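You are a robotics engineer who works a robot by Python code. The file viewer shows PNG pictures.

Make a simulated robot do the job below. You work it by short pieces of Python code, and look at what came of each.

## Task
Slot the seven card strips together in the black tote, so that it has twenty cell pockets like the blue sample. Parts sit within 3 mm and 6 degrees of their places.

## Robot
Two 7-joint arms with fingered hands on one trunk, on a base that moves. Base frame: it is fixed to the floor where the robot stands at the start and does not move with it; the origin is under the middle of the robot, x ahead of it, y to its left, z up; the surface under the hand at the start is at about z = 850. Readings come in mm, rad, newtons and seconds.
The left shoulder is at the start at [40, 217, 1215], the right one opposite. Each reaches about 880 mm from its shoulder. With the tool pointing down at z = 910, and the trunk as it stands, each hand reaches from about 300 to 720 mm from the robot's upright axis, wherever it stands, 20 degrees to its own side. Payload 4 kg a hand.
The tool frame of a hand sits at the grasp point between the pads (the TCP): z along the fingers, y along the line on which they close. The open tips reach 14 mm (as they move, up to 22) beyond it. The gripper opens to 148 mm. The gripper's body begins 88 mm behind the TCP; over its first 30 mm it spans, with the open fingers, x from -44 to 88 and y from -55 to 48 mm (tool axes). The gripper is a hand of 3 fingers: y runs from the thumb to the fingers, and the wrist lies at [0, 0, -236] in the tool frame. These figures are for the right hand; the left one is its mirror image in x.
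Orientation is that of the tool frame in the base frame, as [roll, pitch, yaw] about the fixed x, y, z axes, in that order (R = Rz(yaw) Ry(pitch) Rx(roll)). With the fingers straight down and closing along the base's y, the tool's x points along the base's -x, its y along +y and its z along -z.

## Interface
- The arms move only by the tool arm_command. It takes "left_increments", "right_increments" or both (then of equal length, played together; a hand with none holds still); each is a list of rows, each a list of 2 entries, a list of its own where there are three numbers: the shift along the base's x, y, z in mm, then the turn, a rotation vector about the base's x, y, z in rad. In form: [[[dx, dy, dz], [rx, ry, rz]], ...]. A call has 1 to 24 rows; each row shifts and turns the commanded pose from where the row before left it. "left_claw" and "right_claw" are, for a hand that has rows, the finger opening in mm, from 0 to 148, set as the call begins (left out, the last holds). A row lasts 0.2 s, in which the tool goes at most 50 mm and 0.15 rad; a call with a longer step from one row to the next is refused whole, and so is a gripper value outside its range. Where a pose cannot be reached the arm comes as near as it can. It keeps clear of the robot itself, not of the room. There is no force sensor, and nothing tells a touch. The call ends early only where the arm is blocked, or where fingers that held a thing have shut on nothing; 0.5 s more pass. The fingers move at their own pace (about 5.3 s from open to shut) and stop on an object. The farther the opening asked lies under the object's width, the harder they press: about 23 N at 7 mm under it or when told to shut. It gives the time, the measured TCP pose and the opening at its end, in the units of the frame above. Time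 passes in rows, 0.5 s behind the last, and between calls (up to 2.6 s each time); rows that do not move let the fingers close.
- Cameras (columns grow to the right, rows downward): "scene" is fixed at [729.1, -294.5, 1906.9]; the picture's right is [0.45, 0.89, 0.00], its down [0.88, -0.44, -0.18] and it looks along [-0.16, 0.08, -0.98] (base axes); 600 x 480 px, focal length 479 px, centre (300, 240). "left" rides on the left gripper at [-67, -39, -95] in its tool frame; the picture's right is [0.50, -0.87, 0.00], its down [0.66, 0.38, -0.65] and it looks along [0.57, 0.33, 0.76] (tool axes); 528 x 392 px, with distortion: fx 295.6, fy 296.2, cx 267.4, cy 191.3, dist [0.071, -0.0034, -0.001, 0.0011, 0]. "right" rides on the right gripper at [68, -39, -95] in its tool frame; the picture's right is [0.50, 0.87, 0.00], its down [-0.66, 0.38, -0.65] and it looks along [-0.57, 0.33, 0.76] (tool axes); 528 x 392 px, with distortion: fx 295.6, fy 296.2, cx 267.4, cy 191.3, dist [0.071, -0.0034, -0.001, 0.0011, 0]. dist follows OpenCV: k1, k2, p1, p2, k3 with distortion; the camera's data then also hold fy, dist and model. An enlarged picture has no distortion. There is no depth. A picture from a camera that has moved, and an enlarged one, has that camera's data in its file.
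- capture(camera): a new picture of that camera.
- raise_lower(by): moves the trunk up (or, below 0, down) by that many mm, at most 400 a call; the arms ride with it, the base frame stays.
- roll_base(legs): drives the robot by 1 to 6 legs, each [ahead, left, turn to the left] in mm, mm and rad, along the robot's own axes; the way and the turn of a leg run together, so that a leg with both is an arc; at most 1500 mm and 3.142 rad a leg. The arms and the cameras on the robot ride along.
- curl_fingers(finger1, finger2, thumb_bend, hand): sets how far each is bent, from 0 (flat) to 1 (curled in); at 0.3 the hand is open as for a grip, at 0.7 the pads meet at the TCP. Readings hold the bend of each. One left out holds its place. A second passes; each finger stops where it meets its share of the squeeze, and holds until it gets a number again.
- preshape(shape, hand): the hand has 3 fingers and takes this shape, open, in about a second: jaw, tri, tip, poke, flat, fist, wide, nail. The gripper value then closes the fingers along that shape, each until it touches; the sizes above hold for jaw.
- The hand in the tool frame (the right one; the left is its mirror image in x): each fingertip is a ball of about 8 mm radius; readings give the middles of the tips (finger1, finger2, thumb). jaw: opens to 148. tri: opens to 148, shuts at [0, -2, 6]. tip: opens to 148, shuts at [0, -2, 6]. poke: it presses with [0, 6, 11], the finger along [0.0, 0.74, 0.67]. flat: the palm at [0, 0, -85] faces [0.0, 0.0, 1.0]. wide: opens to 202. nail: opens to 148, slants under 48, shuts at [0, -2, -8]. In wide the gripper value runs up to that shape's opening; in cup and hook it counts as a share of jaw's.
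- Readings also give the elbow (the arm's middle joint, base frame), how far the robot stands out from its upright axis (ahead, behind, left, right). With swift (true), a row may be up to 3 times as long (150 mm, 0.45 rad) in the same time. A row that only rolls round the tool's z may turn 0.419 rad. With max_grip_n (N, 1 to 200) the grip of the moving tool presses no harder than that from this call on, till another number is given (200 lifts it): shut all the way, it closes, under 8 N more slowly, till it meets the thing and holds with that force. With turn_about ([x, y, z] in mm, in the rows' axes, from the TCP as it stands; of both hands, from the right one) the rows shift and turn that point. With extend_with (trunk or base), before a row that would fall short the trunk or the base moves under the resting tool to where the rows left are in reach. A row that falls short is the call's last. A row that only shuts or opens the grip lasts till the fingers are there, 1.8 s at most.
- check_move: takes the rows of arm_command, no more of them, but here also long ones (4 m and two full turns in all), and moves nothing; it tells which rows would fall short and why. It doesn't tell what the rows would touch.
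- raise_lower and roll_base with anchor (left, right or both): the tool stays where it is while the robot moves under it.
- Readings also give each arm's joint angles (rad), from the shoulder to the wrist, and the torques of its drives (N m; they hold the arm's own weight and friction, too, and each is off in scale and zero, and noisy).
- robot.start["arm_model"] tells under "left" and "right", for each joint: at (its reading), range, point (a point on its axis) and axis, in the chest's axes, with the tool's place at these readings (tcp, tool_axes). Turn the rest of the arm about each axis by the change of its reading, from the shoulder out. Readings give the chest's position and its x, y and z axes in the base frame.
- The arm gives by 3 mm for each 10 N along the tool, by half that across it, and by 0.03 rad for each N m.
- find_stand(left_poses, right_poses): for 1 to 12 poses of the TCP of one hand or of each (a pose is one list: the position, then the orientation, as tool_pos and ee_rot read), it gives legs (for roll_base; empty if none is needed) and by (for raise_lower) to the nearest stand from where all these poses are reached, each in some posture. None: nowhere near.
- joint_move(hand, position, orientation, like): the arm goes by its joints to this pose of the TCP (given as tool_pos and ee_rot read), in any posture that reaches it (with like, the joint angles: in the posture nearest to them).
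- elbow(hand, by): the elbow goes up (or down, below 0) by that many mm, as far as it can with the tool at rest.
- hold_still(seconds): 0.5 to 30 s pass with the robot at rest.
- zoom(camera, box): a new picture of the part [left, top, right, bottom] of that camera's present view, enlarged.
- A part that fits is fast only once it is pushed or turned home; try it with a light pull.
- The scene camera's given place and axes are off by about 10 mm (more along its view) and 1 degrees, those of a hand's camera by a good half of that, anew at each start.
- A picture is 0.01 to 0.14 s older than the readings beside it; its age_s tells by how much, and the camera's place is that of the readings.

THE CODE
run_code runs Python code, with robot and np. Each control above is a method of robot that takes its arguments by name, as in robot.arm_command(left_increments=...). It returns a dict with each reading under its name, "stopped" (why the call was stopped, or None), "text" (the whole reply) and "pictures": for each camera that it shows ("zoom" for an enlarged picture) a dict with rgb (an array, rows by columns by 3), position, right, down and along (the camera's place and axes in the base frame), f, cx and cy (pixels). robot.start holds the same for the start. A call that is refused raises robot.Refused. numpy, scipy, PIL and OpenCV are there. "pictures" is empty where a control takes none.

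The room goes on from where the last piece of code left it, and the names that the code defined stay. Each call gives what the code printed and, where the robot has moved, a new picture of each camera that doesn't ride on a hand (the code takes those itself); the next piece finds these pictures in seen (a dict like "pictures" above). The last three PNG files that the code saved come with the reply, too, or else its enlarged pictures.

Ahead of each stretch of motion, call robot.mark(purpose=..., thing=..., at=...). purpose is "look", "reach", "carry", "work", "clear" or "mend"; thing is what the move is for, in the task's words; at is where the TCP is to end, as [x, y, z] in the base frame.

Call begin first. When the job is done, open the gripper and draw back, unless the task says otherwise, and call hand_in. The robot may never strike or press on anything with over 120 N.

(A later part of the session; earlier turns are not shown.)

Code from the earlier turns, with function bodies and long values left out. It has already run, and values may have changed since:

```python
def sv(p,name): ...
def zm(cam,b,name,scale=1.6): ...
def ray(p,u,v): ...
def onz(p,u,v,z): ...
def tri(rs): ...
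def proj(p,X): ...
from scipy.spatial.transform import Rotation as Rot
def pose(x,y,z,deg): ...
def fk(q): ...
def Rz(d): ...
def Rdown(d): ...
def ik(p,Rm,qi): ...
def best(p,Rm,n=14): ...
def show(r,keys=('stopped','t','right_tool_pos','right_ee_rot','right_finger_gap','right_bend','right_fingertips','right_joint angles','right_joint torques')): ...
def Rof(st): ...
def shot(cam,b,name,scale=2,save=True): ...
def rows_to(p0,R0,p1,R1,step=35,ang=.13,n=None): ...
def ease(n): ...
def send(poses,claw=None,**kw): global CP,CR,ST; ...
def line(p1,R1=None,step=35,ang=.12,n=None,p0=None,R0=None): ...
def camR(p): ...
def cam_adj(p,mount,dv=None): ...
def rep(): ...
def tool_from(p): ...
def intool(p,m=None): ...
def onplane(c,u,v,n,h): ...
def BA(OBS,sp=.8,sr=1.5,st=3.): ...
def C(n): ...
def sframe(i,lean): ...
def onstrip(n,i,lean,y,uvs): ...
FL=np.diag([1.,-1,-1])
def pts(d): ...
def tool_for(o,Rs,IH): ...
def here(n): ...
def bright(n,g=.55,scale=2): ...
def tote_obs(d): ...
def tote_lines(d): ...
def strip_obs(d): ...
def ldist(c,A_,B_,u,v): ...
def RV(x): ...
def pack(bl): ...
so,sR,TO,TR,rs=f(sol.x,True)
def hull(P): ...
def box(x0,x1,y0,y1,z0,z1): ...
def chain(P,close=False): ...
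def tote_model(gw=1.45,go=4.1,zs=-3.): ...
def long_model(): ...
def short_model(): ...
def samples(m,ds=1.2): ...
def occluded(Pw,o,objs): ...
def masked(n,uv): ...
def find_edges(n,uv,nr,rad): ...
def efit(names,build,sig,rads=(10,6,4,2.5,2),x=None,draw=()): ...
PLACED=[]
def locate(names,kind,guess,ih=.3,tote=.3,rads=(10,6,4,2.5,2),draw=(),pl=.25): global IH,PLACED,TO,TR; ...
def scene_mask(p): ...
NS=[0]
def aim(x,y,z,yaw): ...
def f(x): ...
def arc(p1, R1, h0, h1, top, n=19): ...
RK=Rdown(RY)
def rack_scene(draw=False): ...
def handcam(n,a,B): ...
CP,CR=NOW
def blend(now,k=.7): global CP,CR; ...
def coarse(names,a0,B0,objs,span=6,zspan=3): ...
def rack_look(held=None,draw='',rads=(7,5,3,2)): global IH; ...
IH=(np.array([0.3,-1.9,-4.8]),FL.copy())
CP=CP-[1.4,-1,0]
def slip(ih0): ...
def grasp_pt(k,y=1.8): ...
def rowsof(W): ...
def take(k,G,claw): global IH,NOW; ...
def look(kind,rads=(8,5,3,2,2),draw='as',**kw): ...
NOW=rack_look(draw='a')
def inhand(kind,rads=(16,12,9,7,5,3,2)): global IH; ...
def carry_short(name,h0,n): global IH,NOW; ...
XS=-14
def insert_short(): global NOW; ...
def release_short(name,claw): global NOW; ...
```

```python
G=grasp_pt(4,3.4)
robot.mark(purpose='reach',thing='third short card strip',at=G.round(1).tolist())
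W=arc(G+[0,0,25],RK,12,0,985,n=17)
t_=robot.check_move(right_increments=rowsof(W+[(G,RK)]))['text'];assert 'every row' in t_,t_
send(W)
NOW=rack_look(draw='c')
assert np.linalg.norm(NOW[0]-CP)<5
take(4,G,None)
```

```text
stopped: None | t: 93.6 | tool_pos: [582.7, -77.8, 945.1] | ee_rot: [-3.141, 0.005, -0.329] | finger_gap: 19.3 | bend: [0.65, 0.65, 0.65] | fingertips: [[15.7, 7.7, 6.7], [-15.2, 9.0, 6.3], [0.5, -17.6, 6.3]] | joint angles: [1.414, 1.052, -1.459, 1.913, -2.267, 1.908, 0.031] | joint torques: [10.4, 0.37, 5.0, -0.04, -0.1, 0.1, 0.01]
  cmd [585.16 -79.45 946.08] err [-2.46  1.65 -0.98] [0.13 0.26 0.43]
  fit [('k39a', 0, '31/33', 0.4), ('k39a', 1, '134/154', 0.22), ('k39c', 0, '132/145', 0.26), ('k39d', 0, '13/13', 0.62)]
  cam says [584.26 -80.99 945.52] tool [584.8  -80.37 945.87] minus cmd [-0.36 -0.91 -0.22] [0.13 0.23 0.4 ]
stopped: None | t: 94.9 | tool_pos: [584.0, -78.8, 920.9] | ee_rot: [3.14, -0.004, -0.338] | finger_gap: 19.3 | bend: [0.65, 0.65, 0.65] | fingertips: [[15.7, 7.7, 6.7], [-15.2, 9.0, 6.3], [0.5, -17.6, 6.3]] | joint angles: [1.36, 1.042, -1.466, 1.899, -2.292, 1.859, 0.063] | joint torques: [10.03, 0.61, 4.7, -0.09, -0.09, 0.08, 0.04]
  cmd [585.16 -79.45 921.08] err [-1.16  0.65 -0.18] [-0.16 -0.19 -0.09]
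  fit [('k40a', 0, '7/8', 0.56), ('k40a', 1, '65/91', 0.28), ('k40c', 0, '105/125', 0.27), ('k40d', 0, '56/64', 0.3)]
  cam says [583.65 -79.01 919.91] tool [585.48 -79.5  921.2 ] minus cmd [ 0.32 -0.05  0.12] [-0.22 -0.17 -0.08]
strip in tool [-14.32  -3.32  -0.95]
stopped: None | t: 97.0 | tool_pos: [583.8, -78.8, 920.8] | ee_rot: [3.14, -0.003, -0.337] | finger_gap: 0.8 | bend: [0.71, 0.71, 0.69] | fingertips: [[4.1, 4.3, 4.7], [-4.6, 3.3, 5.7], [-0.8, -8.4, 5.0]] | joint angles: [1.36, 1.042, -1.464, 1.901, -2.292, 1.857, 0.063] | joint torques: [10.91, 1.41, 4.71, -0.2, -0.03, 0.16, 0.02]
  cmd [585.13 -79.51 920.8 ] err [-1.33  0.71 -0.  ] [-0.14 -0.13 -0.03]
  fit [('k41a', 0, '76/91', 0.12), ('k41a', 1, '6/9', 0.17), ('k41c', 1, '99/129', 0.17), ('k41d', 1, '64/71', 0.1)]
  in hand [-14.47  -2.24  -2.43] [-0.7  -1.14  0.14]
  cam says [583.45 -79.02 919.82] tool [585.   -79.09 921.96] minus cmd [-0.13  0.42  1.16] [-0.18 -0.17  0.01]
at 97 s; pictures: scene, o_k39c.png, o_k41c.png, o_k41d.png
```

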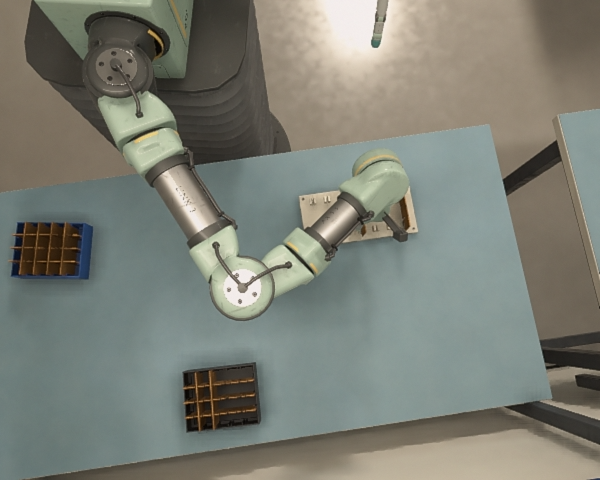

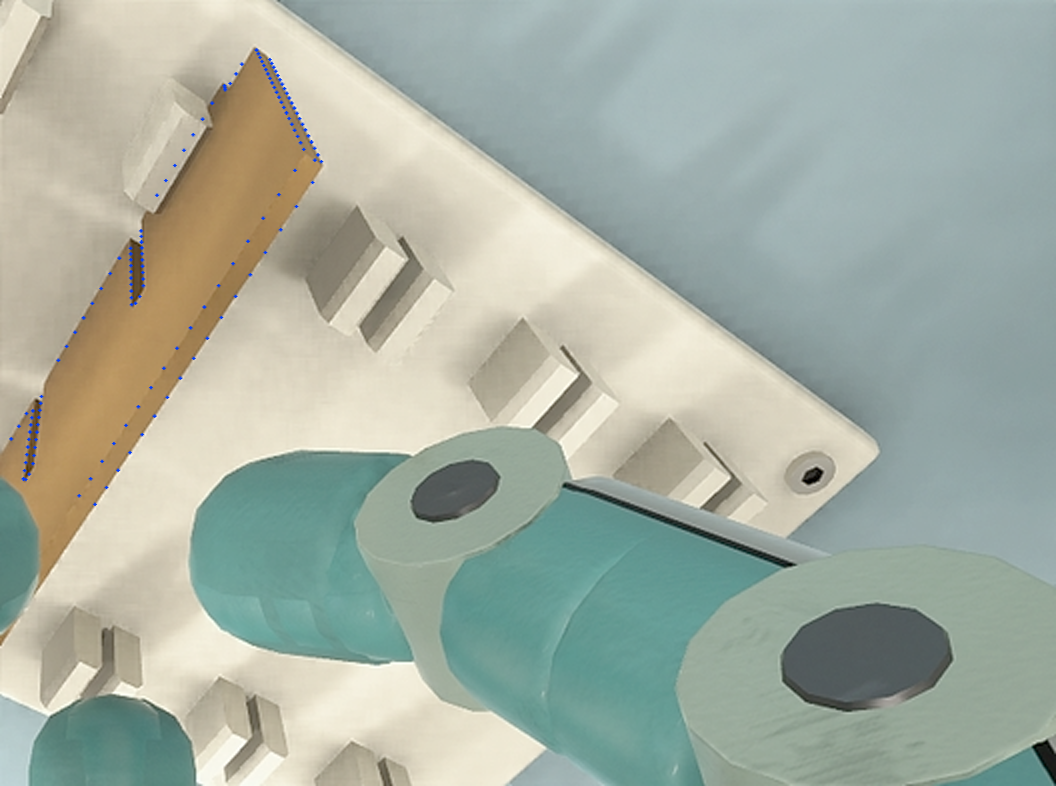

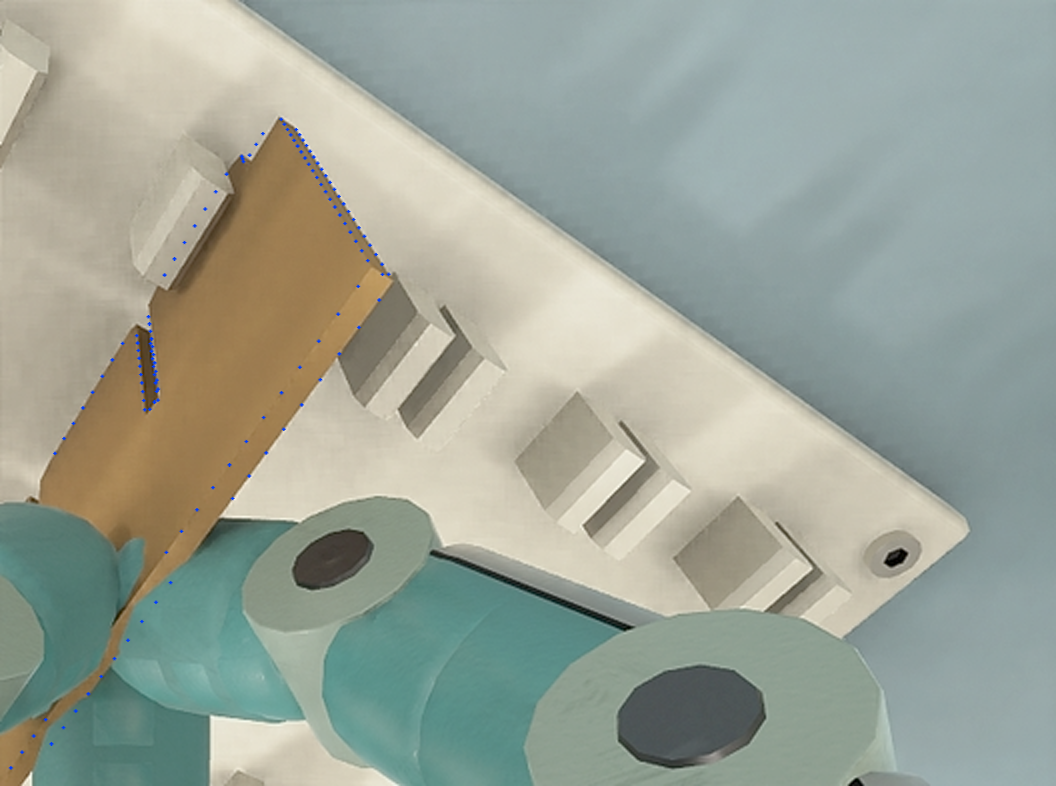

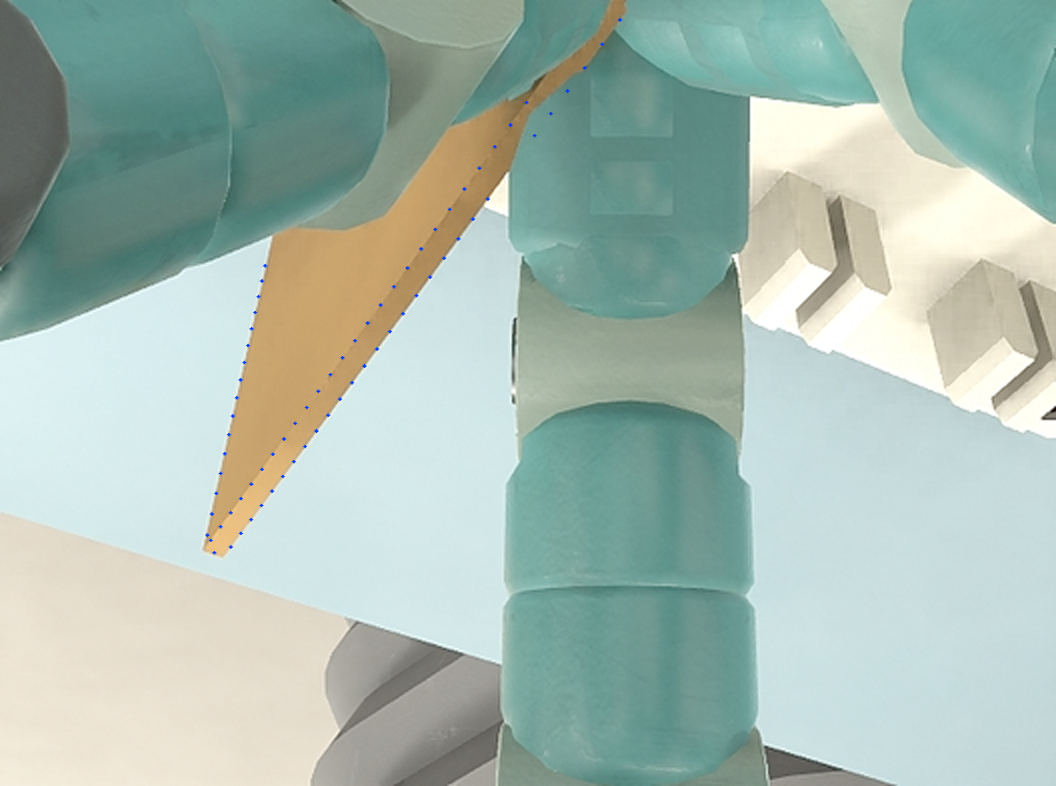

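```python
XS=14
carry_short('third short card strip',42,20)
```

```text
stopped: None | t: 101.5 | tool_pos: [797.7, -500.0, 983.0] | ee_rot: [3.141, -0.021, -0.372] | finger_gap: 0.8 | bend: [0.71, 0.71, 0.69] | fingertips: [[4.1, 4.3, 4.7], [-4.6, 3.3, 5.7], [-0.8, -8.4, 5.0]] | joint angles: [1.525, 1.868, -1.524, 1.419, -2.185, 1.895, -1.222] | joint torques: [1.5, 0.38, 4.41, -0.7, 0.04, 0.08, 0.04]
  cmd [ 800.35 -501.21  983.28] err [-2.65  1.21 -0.28] [-0.18  0.01 -0.04]
  fit [('k42c', 0, '86/120', 0.27), ('k42d', 0, '62/71', 0.14)]
  in hand [-14.48  -2.25  -2.28] [-0.64 -1.13  0.44]
  fit [('k43a', 0, '184/196', 0.3), ('k43a', 1, '108/115', 0.28), ('k43a', 2, '160/163', 0.21), ('k43a', 3, '97/108', 0.3), ('k43a', 6, '3/5', 0.39), ('k43c', 0, '96/137', 0.45), ('k43c', 1, '11/16', 0.19), ('k43c', 2, '65/68', 0.15), ('k43c', 3, '159/190', 0.22), ('k43c', 4, '62/85', 0.28), ('k43c', 5, '44/60', 0.2), ('k43c', 6, '83/120', 0.29), ('k43d', 1, '0/4', 1.34), ('k43d', 5, '0/12', 2.24), ('k43d', 6, '62/71', 0.17), ('k43s', 0, '441/506', 0.4), ('k43s', 1, '233/276', 0.36), ('k43s', 2, '109/132', 0.26), ('k43s', 3, '56/109', 0.46), ('k43s', 4, '63/70', 0.27), ('k43s', 5, '67/73', 0.24), ('k43s', 6, '101/117', 0.31)]
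  d tool [-0.15  0.19 -0.18  0.1  -0.18 -0.03] d inhand [ 0.02 -0.01 -0.02 -0.06 -0.1   0.03] d tote [-0. -0. -0.]
   long top [ 0.09 28.23 20.73] low [  0.05  28.14 -34.27] rot [-0.09  0.05  0.07]
   long top [-0.09  0.37 20.48] low [ -0.     0.21 -34.52] rot [-0.17 -0.09 -0.  ]
   long top [ -0.13 -27.46  20.43] low [ -0.06 -27.56 -34.57] rot [-0.1  -0.07 -0.12]
   short top [-41.88   0.12  20.55] low [-41.45  -0.11 -34.45] rot [-0.25 -0.45  0.17]
   short top [-13.99   0.19  20.71] low [-13.55   0.12 -34.29] rot [-0.08 -0.46 -0.18]
   short top [15.13  1.37 89.07] low [14.63  1.25 34.07] rot [-0.13  0.52 -0.88]
  tool [ 799.34 -499.97  983.53] minus cmd [-1.01  1.24  0.26] [-0.11 -0.2  -0.28]
at 102 s; pictures: scene, o_k43s.png, o_k43c.png
```

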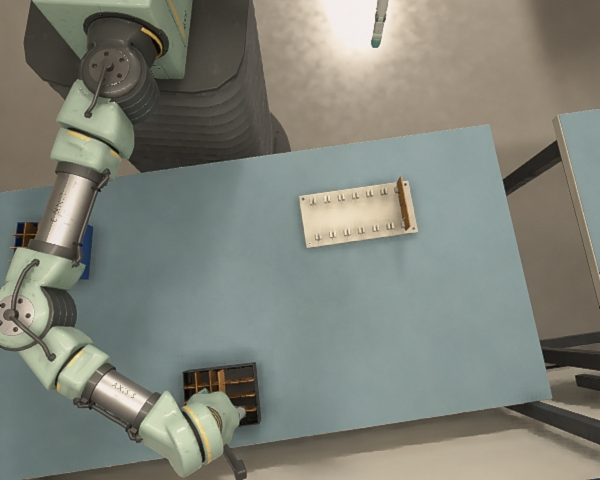

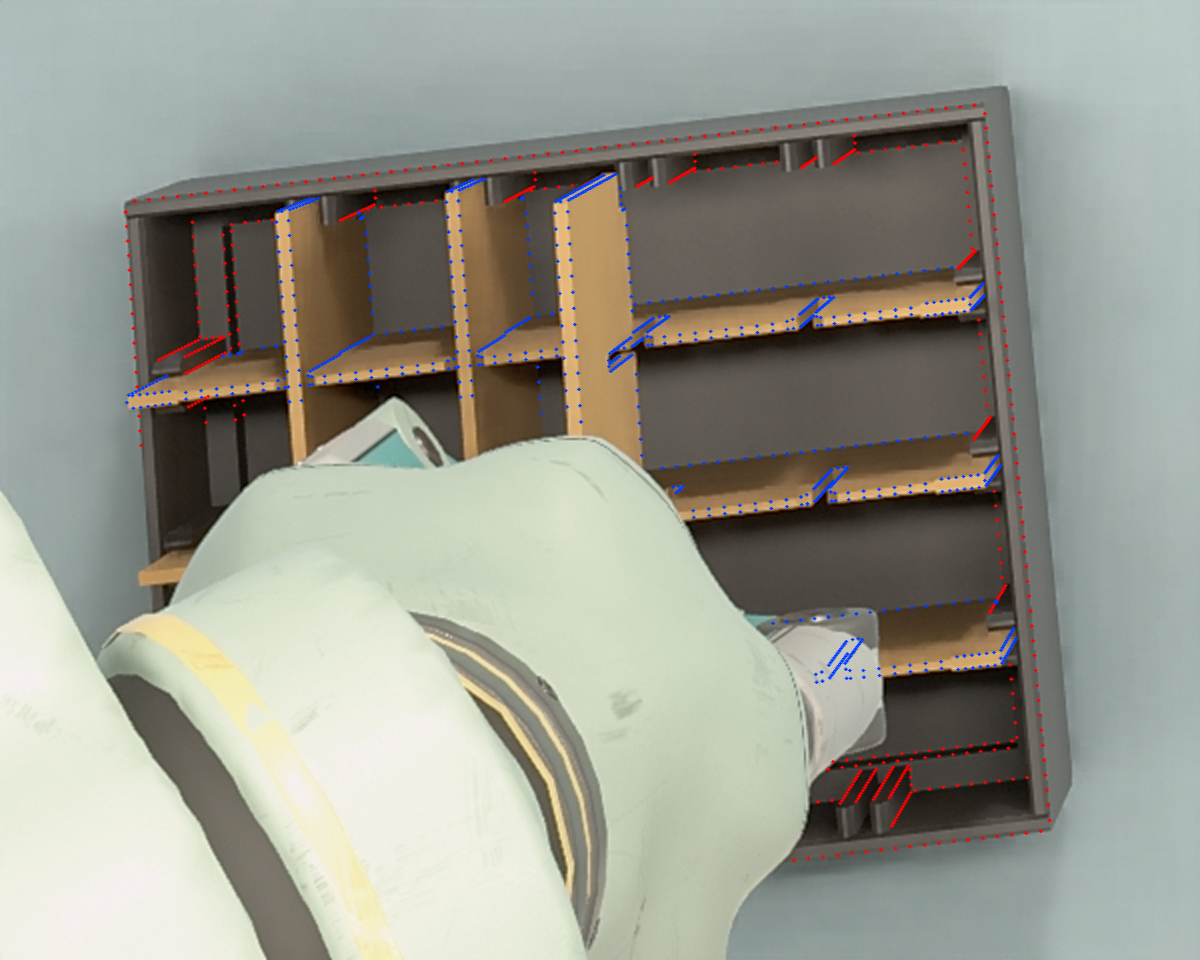

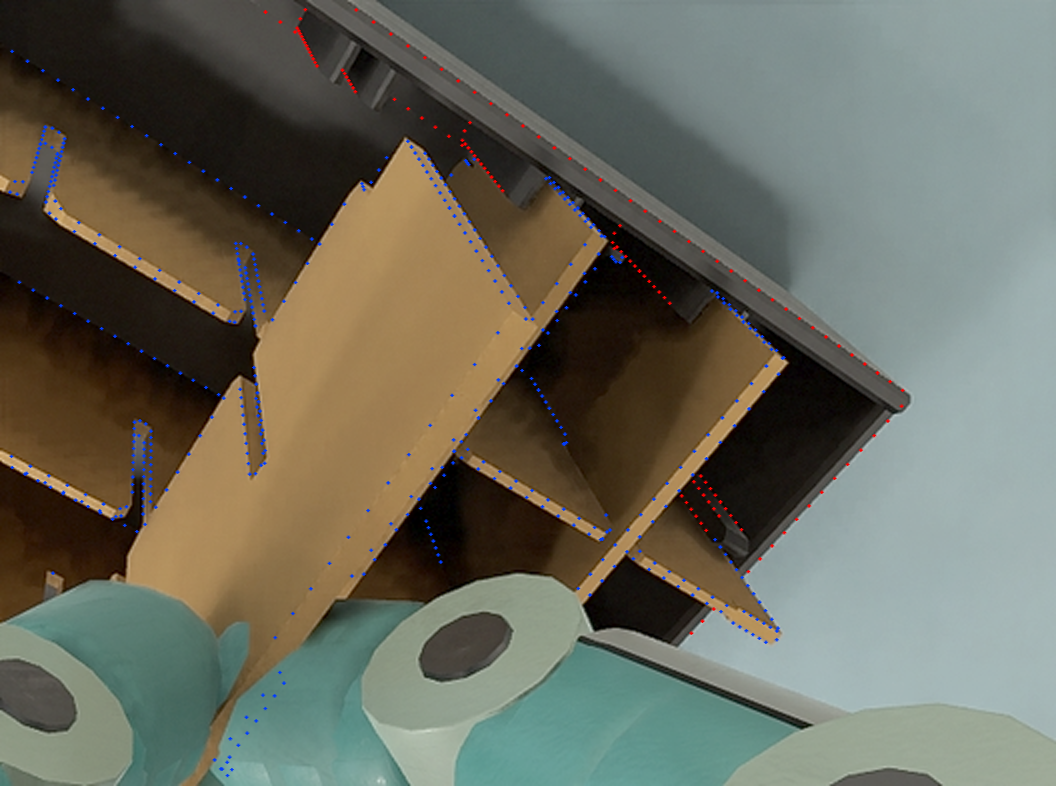

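```python
ihA=(IH[0].copy(),IH[1].copy())
IH=(ihA[0]+[0,.3,0],RV([.25,0,.3])@ihA[1])
NOW=look('short',draw='cd',rads=(4,3,2,2),ih=.6);print(IH[0],np.degrees(Rot.from_matrix(IH[1]@FL).as_rotvec()))
```

```text
fit [('k44a', 0, '186/196', 0.32), ('k44a', 1, '110/115', 0.26), ('k44a', 2, '159/163', 0.22), ('k44a', 3, '95/108', 0.25), ('k44a', 6, '3/5', 0.36), ('k44c', 0, '97/137', 0.44), ('k44c', 1, '11/16', 0.19), ('k44c', 2, '65/68', 0.15), ('k44c', 3, '161/191', 0.24), ('k44c', 4, '63/85', 0.32), ('k44c', 5, '46/61', 0.19), ('k44c', 6, '86/120', 0.27), ('k44d', 5, '0/12', 1.89), ('k44d', 6, '63/71', 0.18), ('k44s', 0, '434/506', 0.41), ('k44s', 1, '244/276', 0.38), ('k44s', 2, '108/131', 0.26), ('k44s', 3, '56/109', 0.47), ('k44s', 4, '65/70', 0.23), ('k44s', 5, '67/73', 0.23), ('k44s', 6, '101/116', 0.33)]
  d tool [-0.14  0.2  -0.15  0.1  -0.17 -0.02] d inhand [-0.   -0.29  0.02 -0.24 -0.01 -0.3 ] d tote [-0.  0. -0.]
   long top [ 0.08 28.21 20.76] low [  0.05  28.14 -34.24] rot [-0.08  0.02  0.08]
   long top [-0.09  0.36 20.52] low [ -0.     0.21 -34.48] rot [-0.16 -0.09  0.01]
   long top [ -0.13 -27.47  20.47] low [ -0.07 -27.56 -34.53] rot [-0.1  -0.06 -0.11]
   short top [-41.89   0.08  20.56] low [-41.46  -0.09 -34.44] rot [-0.17 -0.44  0.12]
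   short top [-13.99   0.18  20.78] low [-13.51   0.14 -34.21] rot [-0.04 -0.49 -0.17]
   short top [15.13  1.36 89.08] low [14.63  1.25 34.09] rot [-0.12  0.51 -0.88]
  tool [ 799.35 -499.97  983.57] minus cmd [-1.    1.24  0.29] [-0.11 -0.2  -0.28]
[-14.46  -2.26  -2.28] [-0.69 -1.24  0.47]
at 102 s; pictures: o_k44c.png, o_k44d.png
```

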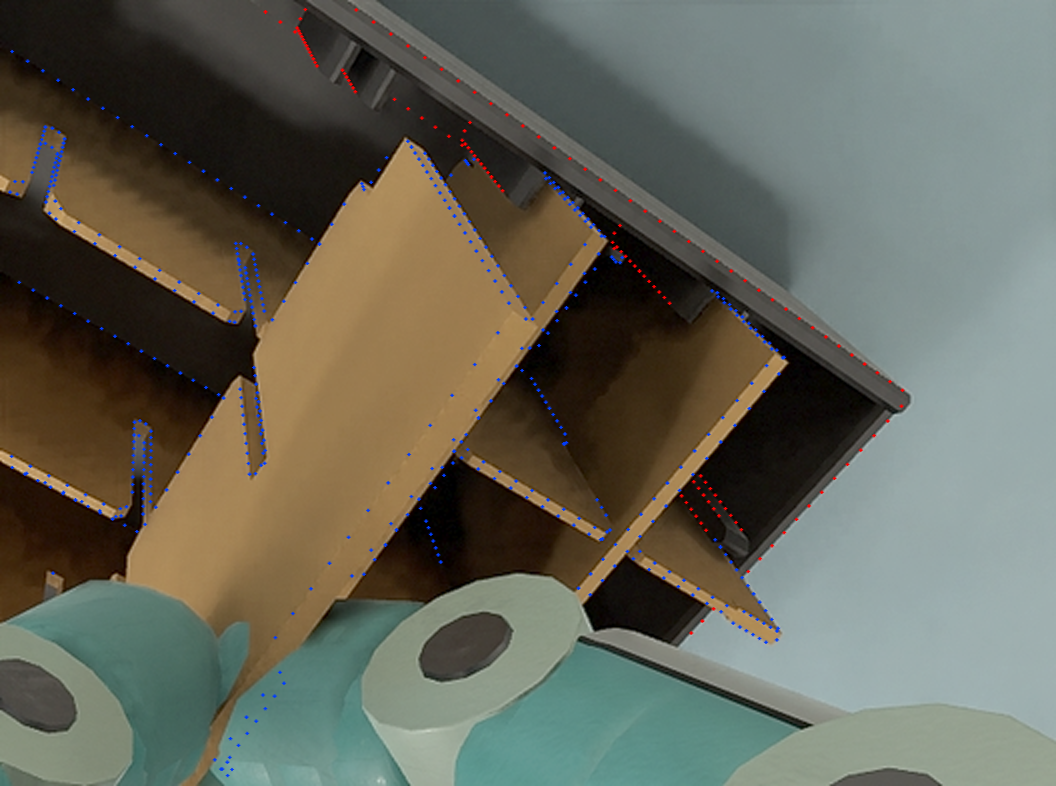

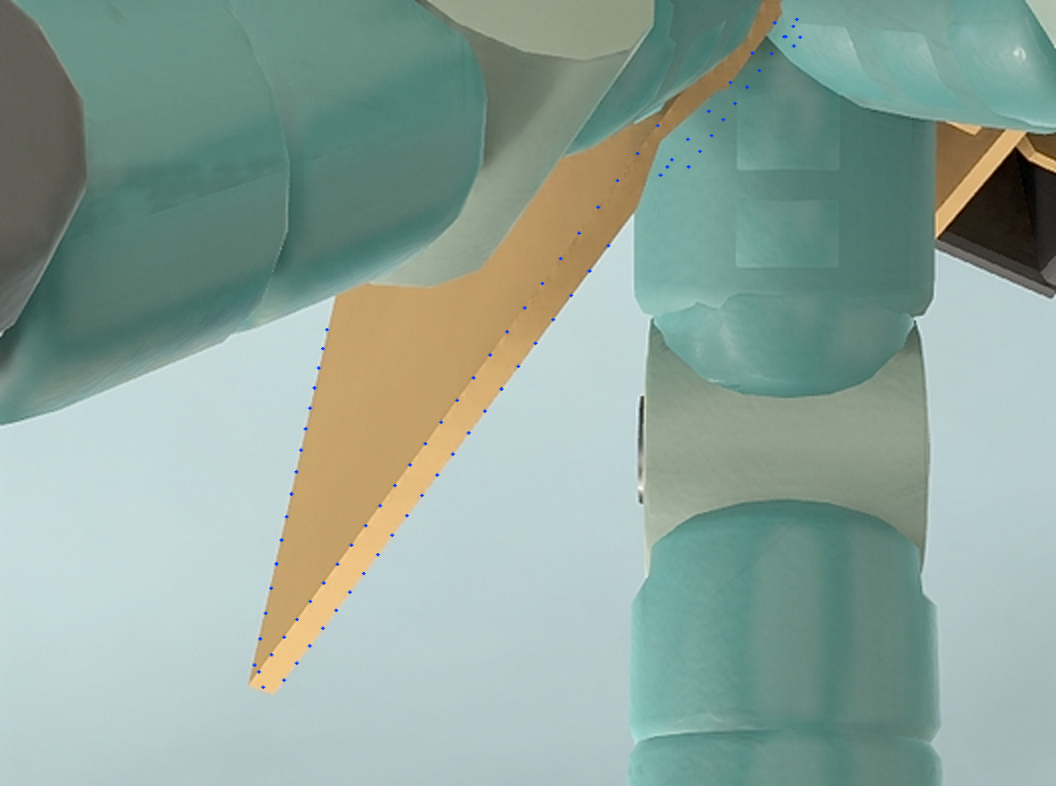

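```python
IH=(IH[0]+[0,.15,0],RV([.15,0,.2])@IH[1])
insert_short()
```

```text
stopped: None | t: 103.6 | tool_pos: [799.5, -500.6, 953.1] | ee_rot: [-3.134, -0.022, -0.356] | finger_gap: 0.8 | bend: [0.71, 0.71, 0.69] | fingertips: [[4.1, 4.3, 4.7], [-4.6, 3.3, 5.7], [-0.8, -8.4, 5.0]] | joint angles: [1.55, 1.866, -1.639, 1.41, -2.11, 1.761, -1.183] | joint torques: [1.47, -0.5, 4.47, -0.87, 0.01, 0.05, 0.03]
  cmd [ 800.4  -501.15  953.44] err [-0.9   0.55 -0.34] [-0.03  0.01  0.09]
  fit [('k45a', 0, '138/151', 0.28), ('k45a', 1, '43/46', 0.26), ('k45a', 2, '114/121', 0.22), ('k45a', 3, '97/112', 0.34), ('k45a', 6, '4/5', 0.4), ('k45c', 0, '76/127', 0.51), ('k45c', 2, '21/23', 0.15), ('k45c', 3, '92/113', 0.41), ('k45c', 4, '42/48', 0.27), ('k45c', 5, '45/48', 0.22), ('k45c', 6, '88/112', 0.27), ('k45d', 0, '2/2', 0.17), ('k45d', 1, '1/4', 0.02), ('k45d', 5, '12/12', 0.13), ('k45d', 6, '63/71', 0.18), ('k45s', 0, '422/486', 0.42), ('k45s', 1, '207/256', 0.34), ('k45s', 2, '90/118', 0.28), ('k45s', 3, '44/94', 0.43), ('k45s', 4, '59/67', 0.25), ('k45s', 5, '61/68', 0.27), ('k45s', 6, '102/110', 0.36)]
  d tool [ 0.38  0.27  0.47  0.05 -0.06 -0.11] d inhand [-0.   -0.17 -0.06 -0.11  0.04 -0.16] d tote [ 0.01 -0.    0.01]
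   long top [ 0.07 28.16 20.67] low [  0.06  28.13 -34.33] rot [-0.03  0.01  0.05]
   long top [-0.1   0.24 20.4 ] low [  0.03   0.18 -34.59] rot [-0.06 -0.13 -0.05]
   long top [ -0.11 -27.75  20.4 ] low [  0.06 -27.64 -34.6 ] rot [ 0.11 -0.18 -0.13]
   short top [-41.82   0.14  20.6 ] low [-41.4   -0.03 -34.4 ] rot [-0.18 -0.45  0.17]
   short top [-13.95   0.19  20.66] low [-13.57   0.1  -34.34] rot [-0.1  -0.4  -0.15]
   short top [14.67 -0.13 58.88] low [14.67 -0.33  3.88] rot [-0.21 -0.01  0.06]
  tool [ 800.7  -500.75  953.29] minus cmd [ 0.31  0.4  -0.15] [ 0.06 -0.2  -0.09]
(np.float64(0.17670770028334482), np.float64(0.20084447569432373))
stopped: None | t: 105.1 | tool_pos: [800.0, -501.8, 931.0] | ee_rot: [-3.136, -0.021, -0.359] | finger_gap: 0.8 | bend: [0.71, 0.71, 0.69] | fingertips: [[4.1, 4.3, 4.7], [-4.6, 3.3, 5.7], [-0.8, -8.4, 5.0]] | joint angles: [1.564, 1.859, -1.719, 1.403, -2.061, 1.672, -1.145] | joint torques: [1.58, -0.43, 4.49, -1.03, 0.07, 0.04, -0.03]
  cmd [ 800.32 -501.36  931.5 ] err [-0.32 -0.44 -0.5 ] [-0.24  0.1   0.06]
  fit [('k46a', 0, '134/144', 0.21), ('k46a', 1, '3/6', 0.94), ('k46a', 2, '95/102', 0.25), ('k46a', 3, '89/113', 0.28), ('k46a', 6, '4/5', 0.28), ('k46c', 0, '52/106', 0.57), ('k46c', 2, '9/9', 0.05), ('k46c', 3, '55/77', 0.31), ('k46c', 4, '29/33', 0.3), ('k46c', 5, '43/48', 0.23), ('k46c', 6, '72/89', 0.22), ('k46d', 0, '9/9', 0.11), ('k46d', 1, '7/7', 0.34), ('k46d', 2, '0/2', 1.11), ('k46d', 5, '11/12', 0.09), ('k46d', 6, '63/71', 0.2), ('k46s', 0, '407/476', 0.4), ('k46s', 1, '183/203', 0.3), ('k46s', 2, '89/110', 0.3), ('k46s', 3, '40/66', 0.3), ('k46s', 4, '55/65', 0.23), ('k46s', 5, '62/66', 0.25), ('k46s', 6, '84/90', 0.38)]
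  d tool [ 0.26  0.13  0.28 -0.02 -0.04 -0.07] d inhand [ 0.02 -0.03 -0.08  0.01 -0.03  0.02] d tote [-0.03  0.01  0.  ]
   long top [ 0.06 28.3  20.72] low [ -0.01  28.12 -34.28] rot [-0.19  0.07  0.04]
   long top [-0.1   0.28 20.29] low [  0.04   0.07 -34.71] rot [-0.22 -0.14  0.07]
   long top [ -0.08 -27.82  20.36] low [  0.11 -27.65 -34.64] rot [ 0.18 -0.19 -0.11]
   short top [-41.76   0.08  20.54] low [-41.32  -0.07 -34.45] rot [-0.16 -0.45  0.28]
   short top [-13.92   0.15  20.51] low [-13.55   0.02 -34.49] rot [-0.14 -0.39 -0.08]
   short top [14.21 -0.02 37.15] low [ 14.18  -0.09 -17.85] rot [-0.08  0.04  0.09]
  tool [ 800.37 -501.15  931.47] minus cmd [ 0.05  0.2  -0.04] [-0.08 -0.08  0.11]
(np.float64(0.2380436324142238), np.float64(0.17965851878187825)) TCP over long strips 14.631760946259966
at 105 s; pictures: scene, o_k46c.png, o_k46s.png
```

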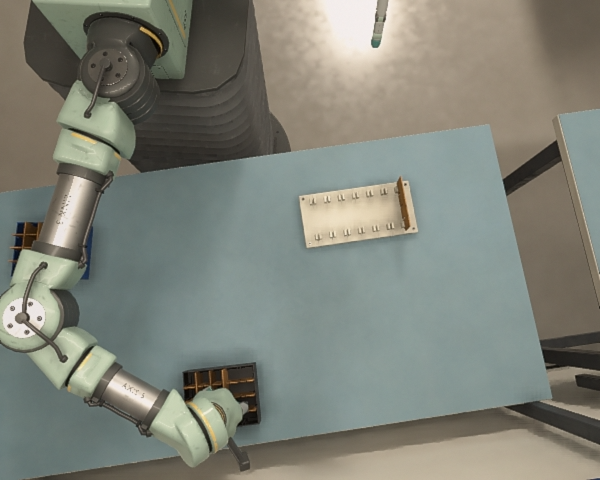

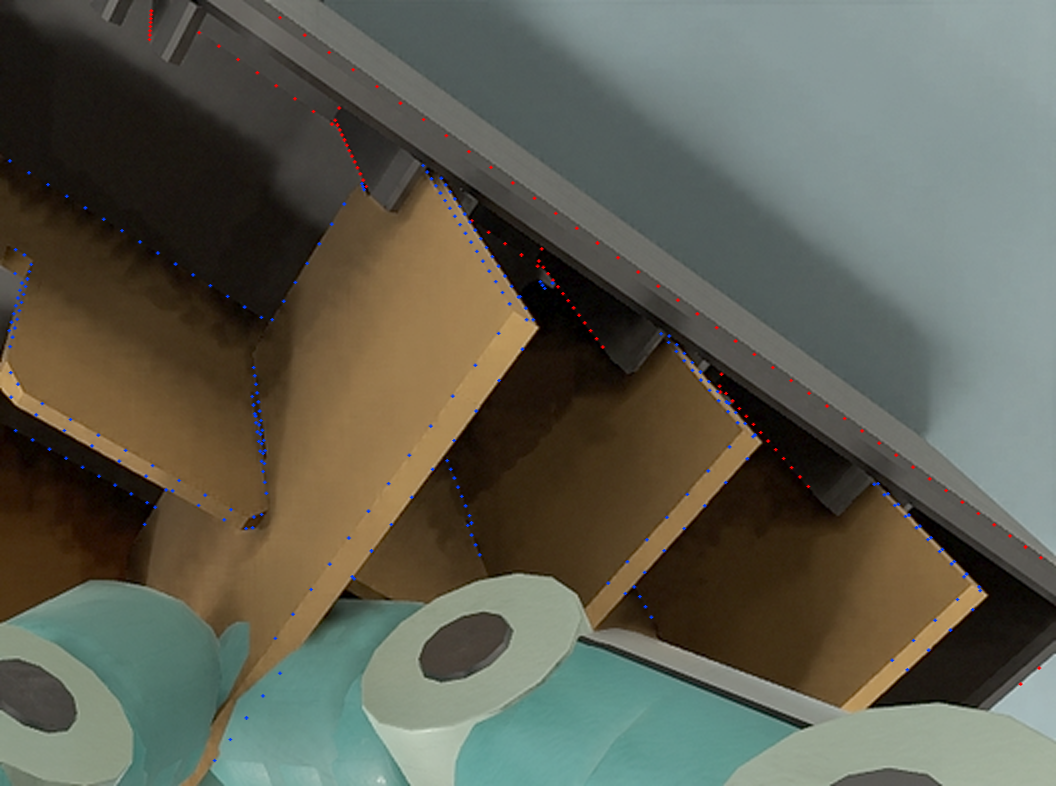

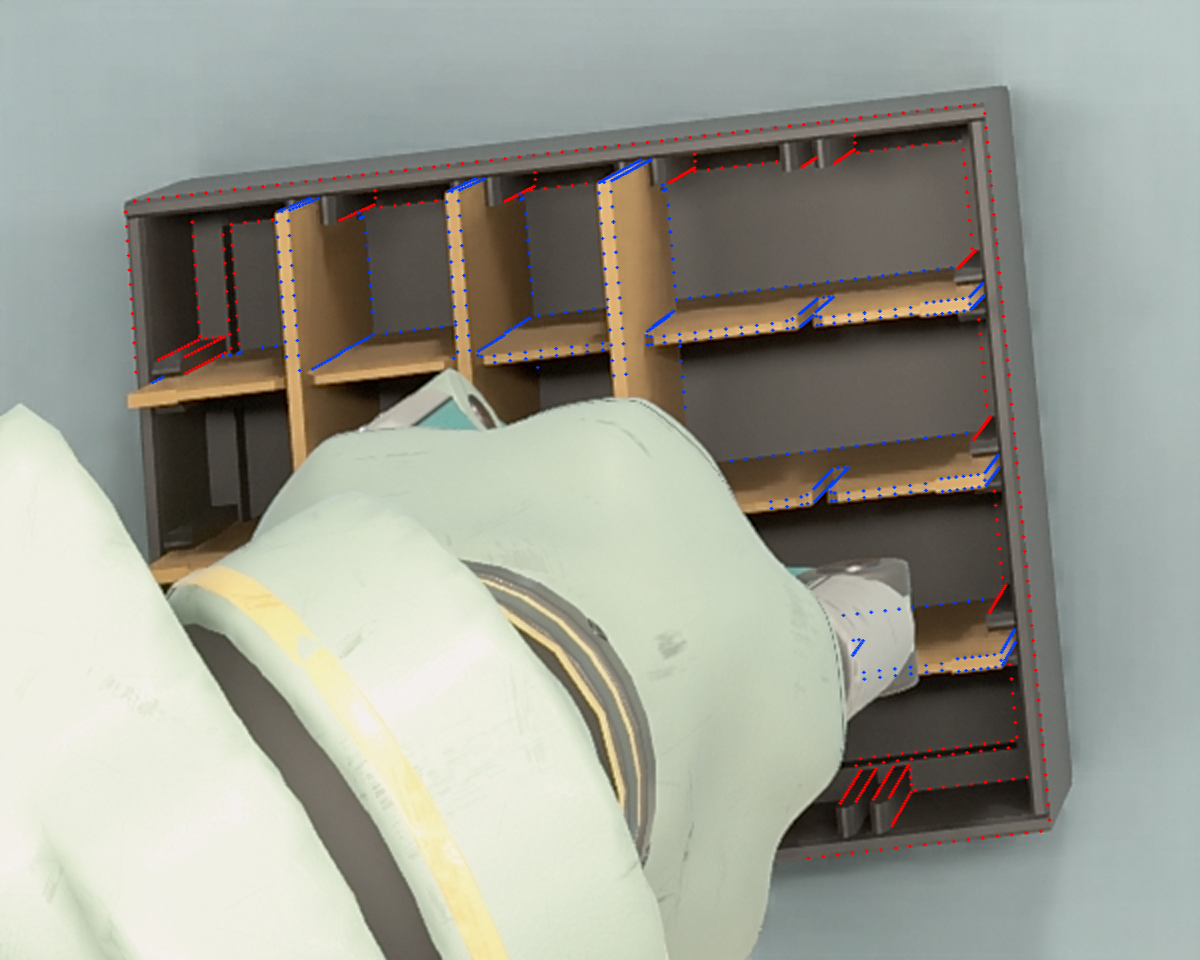

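```python
release_short('third short card strip',24)
RACK=rack_scene()
```

```text
stopped: None | t: 106.4 | tool_pos: [800.1, -502.0, 930.9] | ee_rot: [-3.136, -0.021, -0.359] | finger_gap: 24.9 | bend: [0.64, 0.64, 0.63] | fingertips: [[16.9, 9.8, 5.9], [-17.3, 10.9, 5.9], [0.0, -19.7, 5.7]] | joint angles: [1.564, 1.861, -1.719, 1.403, -2.061, 1.672, -1.145] | joint torques: [0.94, -0.56, 4.4, -0.7, -0.04, 0.12, -0.06]
  cmd [ 800.32 -501.36  931.5 ] err [-0.22 -0.64 -0.6 ] [-0.24  0.1   0.06]
  fit [('k47a', 0, '138/146', 0.2), ('k47a', 1, '1/6', 1.29), ('k47a', 2, '68/101', 0.22), ('k47a', 3, '92/112', 0.23), ('k47a', 6, '7/7', 0.34), ('k47c', 0, '49/107', 0.61), ('k47c', 2, '9/10', 0.18), ('k47c', 3, '61/80', 0.36), ('k47c', 4, '19/32', 0.38), ('k47c', 5, '37/57', 0.28), ('k47c', 6, '67/78', 0.24), ('k47d', 0, '13/13', 0.06), ('k47d', 1, '9/13', 0.57), ('k47d', 2, '1/2', 0.68), ('k47d', 5, '12/13', 0.13), ('k47d', 6, '35/35', 0.2), ('k47s', 0, '366/416', 0.4), ('k47s', 1, '133/158', 0.32), ('k47s', 2, '76/93', 0.22), ('k47s', 3, '23/30', 0.37), ('k47s', 4, '43/47', 0.19), ('k47s', 5, '51/60', 0.27), ('k47s', 6, '68/75', 0.21)]
  d tool [ 0.37  0.06  0.88  0.02 -0.03 -0.06] d inhand [-0. -0. -0.  0.  0.  0.] d tote [-0.02  0.01 -0.01]
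   long top [ 0.05 28.13 20.65] low [  0.01  28.05 -34.35] rot [-0.09  0.05  0.04]
   long top [ 0.18  0.13 20.24] low [  0.33   0.11 -34.76] rot [-0.02 -0.15 -0.03]
   long top [  0.1  -27.83  20.3 ] low [  0.2  -27.77 -34.69] rot [ 0.06 -0.11 -0.19]
   short top [-41.75   0.04  21.13] low [-41.27   0.04 -33.87] rot [-0.01 -0.5   0.11]
   short top [-13.87   0.1   20.36] low [-13.4   -0.   -34.63] rot [-0.1  -0.5   0.01]
   short top [13.93  0.19 20.37] low [ 14.05   0.1  -34.63] rot [-0.09 -0.12  0.04]
  tool [ 800.53 -501.35  930.98] minus cmd [ 0.21  0.01 -0.53] [-0.03 -0.11  0.11]
  fit [('k48r', 0, '264/286', 0.24)]
   strip 7 shift [-0.01  0.   -0.01]
at 106 s; pictures: scene, o_k47c.png, o_k47s.png
```

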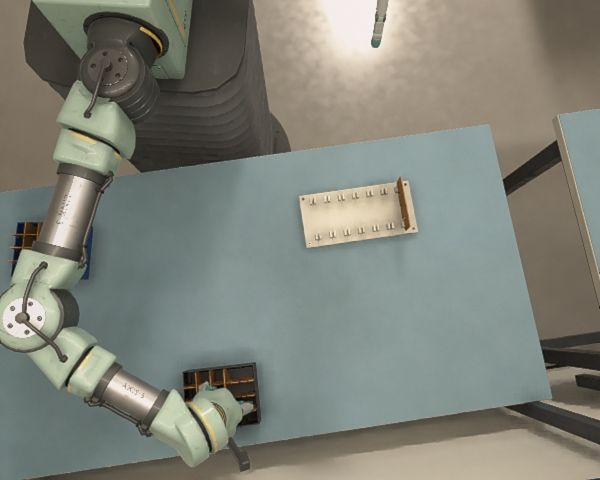

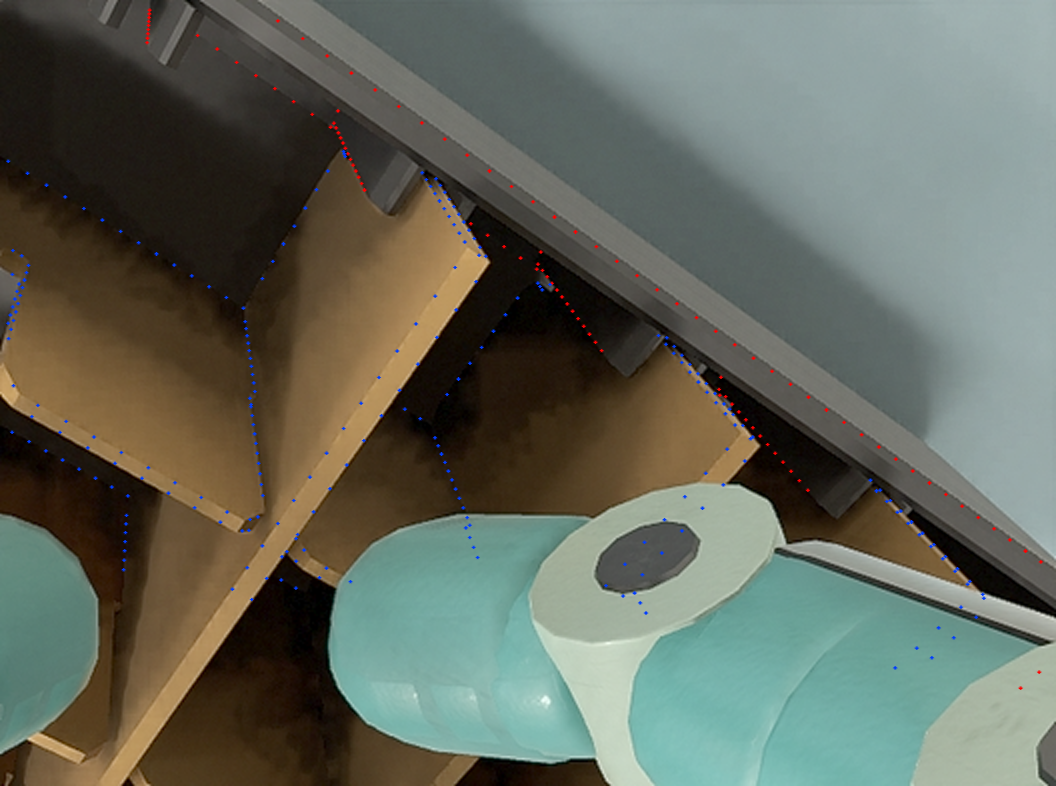

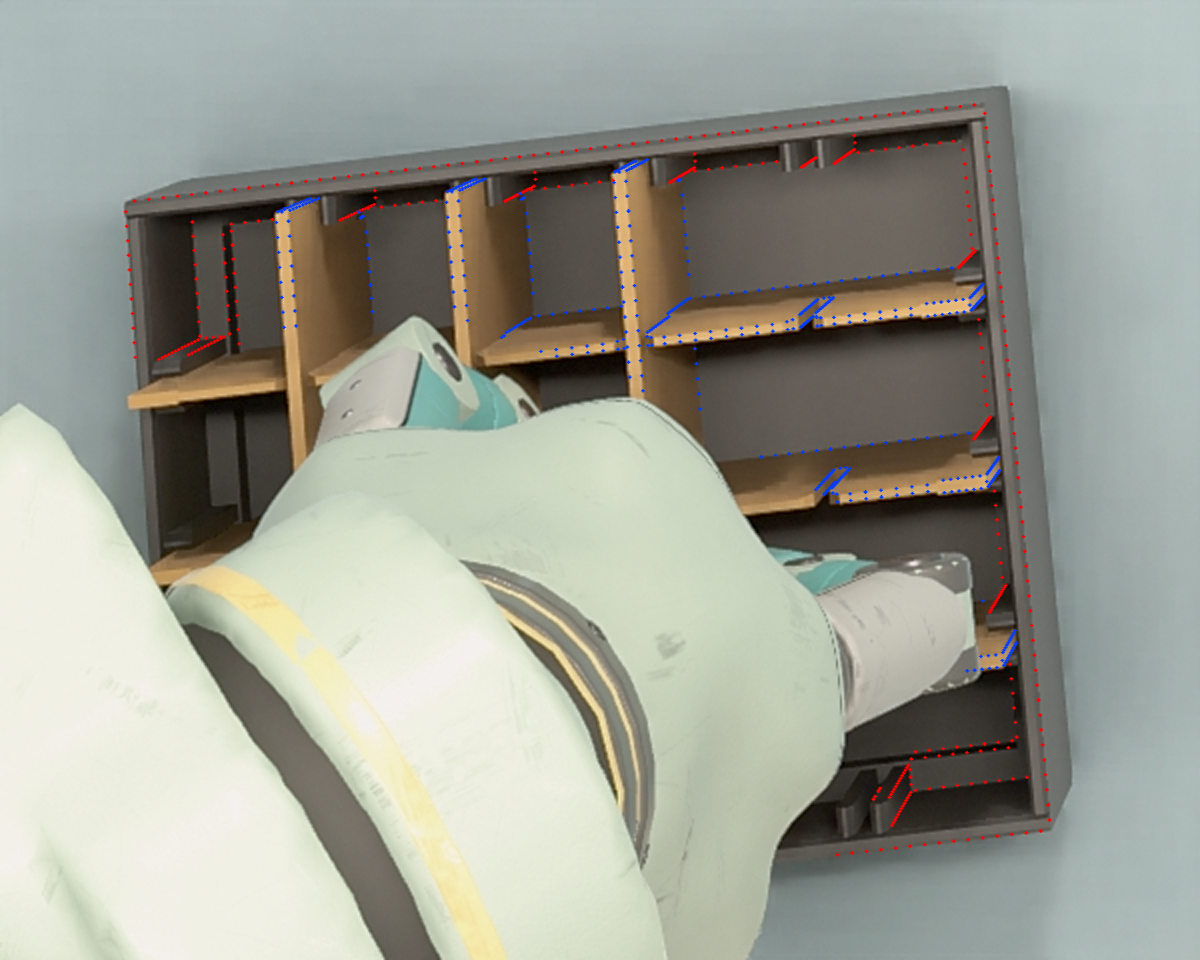

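```python
G=grasp_pt(7,1.2)
robot.mark(purpose='reach',thing='fourth short card strip',at=G.round(1).tolist())
W=arc(G+[0,0,25],RK,12,0,985,n=19)
t_=robot.check_move(right_increments=rowsof(W+[(G,RK)]))['text'];assert 'every row' in t_,t_
send(W)
NOW=rack_look(draw='c')
assert np.linalg.norm(NOW[0]-CP)<5
take(7,G,None)
```

```text
stopped: None | t: 110.8 | tool_pos: [615.5, 10.5, 944.9] | ee_rot: [3.136, 0.008, -0.331] | finger_gap: 24.9 | bend: [0.64, 0.64, 0.63] | fingertips: [[16.9, 9.8, 5.9], [-17.3, 10.9, 5.9], [0.0, -19.7, 5.7]] | joint angles: [1.503, 0.822, -1.562, 1.51, -2.192, 1.845, -0.103] | joint torques: [12.93, -0.8, 4.86, 0.0, 0.02, 0.11, -0.05]
  cmd [616.36   9.3  946.17] err [-0.86  1.2  -1.27] [-0.15  0.54  0.32]
  fit [('k49a', 0, '22/33', 0.19), ('k49c', 0, '120/150', 0.25), ('k49d', 0, '6/19', 1.06)]
  cam says [615.93   9.19 944.37] tool [617.24   8.61 945.38] minus cmd [ 0.88 -0.69 -0.79] [-0.11  0.47  0.24]
stopped: None | t: 112.1 | tool_pos: [613.4, 9.5, 921.9] | ee_rot: [-3.138, 0.001, -0.331] | finger_gap: 24.9 | bend: [0.64, 0.64, 0.63] | fingertips: [[16.9, 9.8, 5.9], [-17.3, 10.9, 5.9], [0.0, -19.7, 5.7]] | joint angles: [1.454, 0.819, -1.56, 1.513, -2.21, 1.794, -0.072] | joint torques: [13.15, 0.09, 4.39, -0.37, -0.09, 0.08, 0.03]
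  cmd [616.36   9.3  921.17] err [-2.96  0.2   0.73] [ 0.21 -0.01  0.31]
  fit [('k50a', 0, '10/15', 0.27), ('k50c', 0, '112/137', 0.17), ('k50d', 0, '59/68', 0.07)]
  cam says [614.35  10.01 921.33] tool [615.95   8.83 921.71] minus cmd [-0.41 -0.47  0.54] [ 0.17 -0.1   0.16]
strip in tool [-13.76  -1.82  -0.46]
stopped: None | t: 113.8 | tool_pos: [613.4, 11.1, 920.4] | ee_rot: [-3.138, 0.001, -0.331] | finger_gap: 2.4 | bend: [0.71, 0.71, 0.69] | fingertips: [[4.7, 2.5, 3.9], [-4.4, 2.6, 4.9], [-0.2, -8.9, 4.5]] | joint angles: [1.452, 0.819, -1.56, 1.51, -2.211, 1.791, -0.072] | joint torques: [12.89, -0.3, 4.69, -0.41, 0.01, 0.17, 0.0]
  cmd [616.68  10.23 920.5 ] err [-3.28  0.87 -0.1 ] [ 0.21 -0.01  0.31]
  fit [('k51a', 0, '5/12', 0.72), ('k51c', 0, '81/130', 0.3), ('k51d', 0, '21/70', 0.77)]
  in hand [-15.18  -1.87  -1.56] [1.   0.2  1.19]
  cam says [615.33  10.08 919.1 ] tool [616.68  10.23 920.5 ] minus cmd [0. 0. 0.] [ 0.16 -0.19  0.21]
at 114 s; pictures: scene, o_k49c.png, o_k51c.png, o_k51d.png
```

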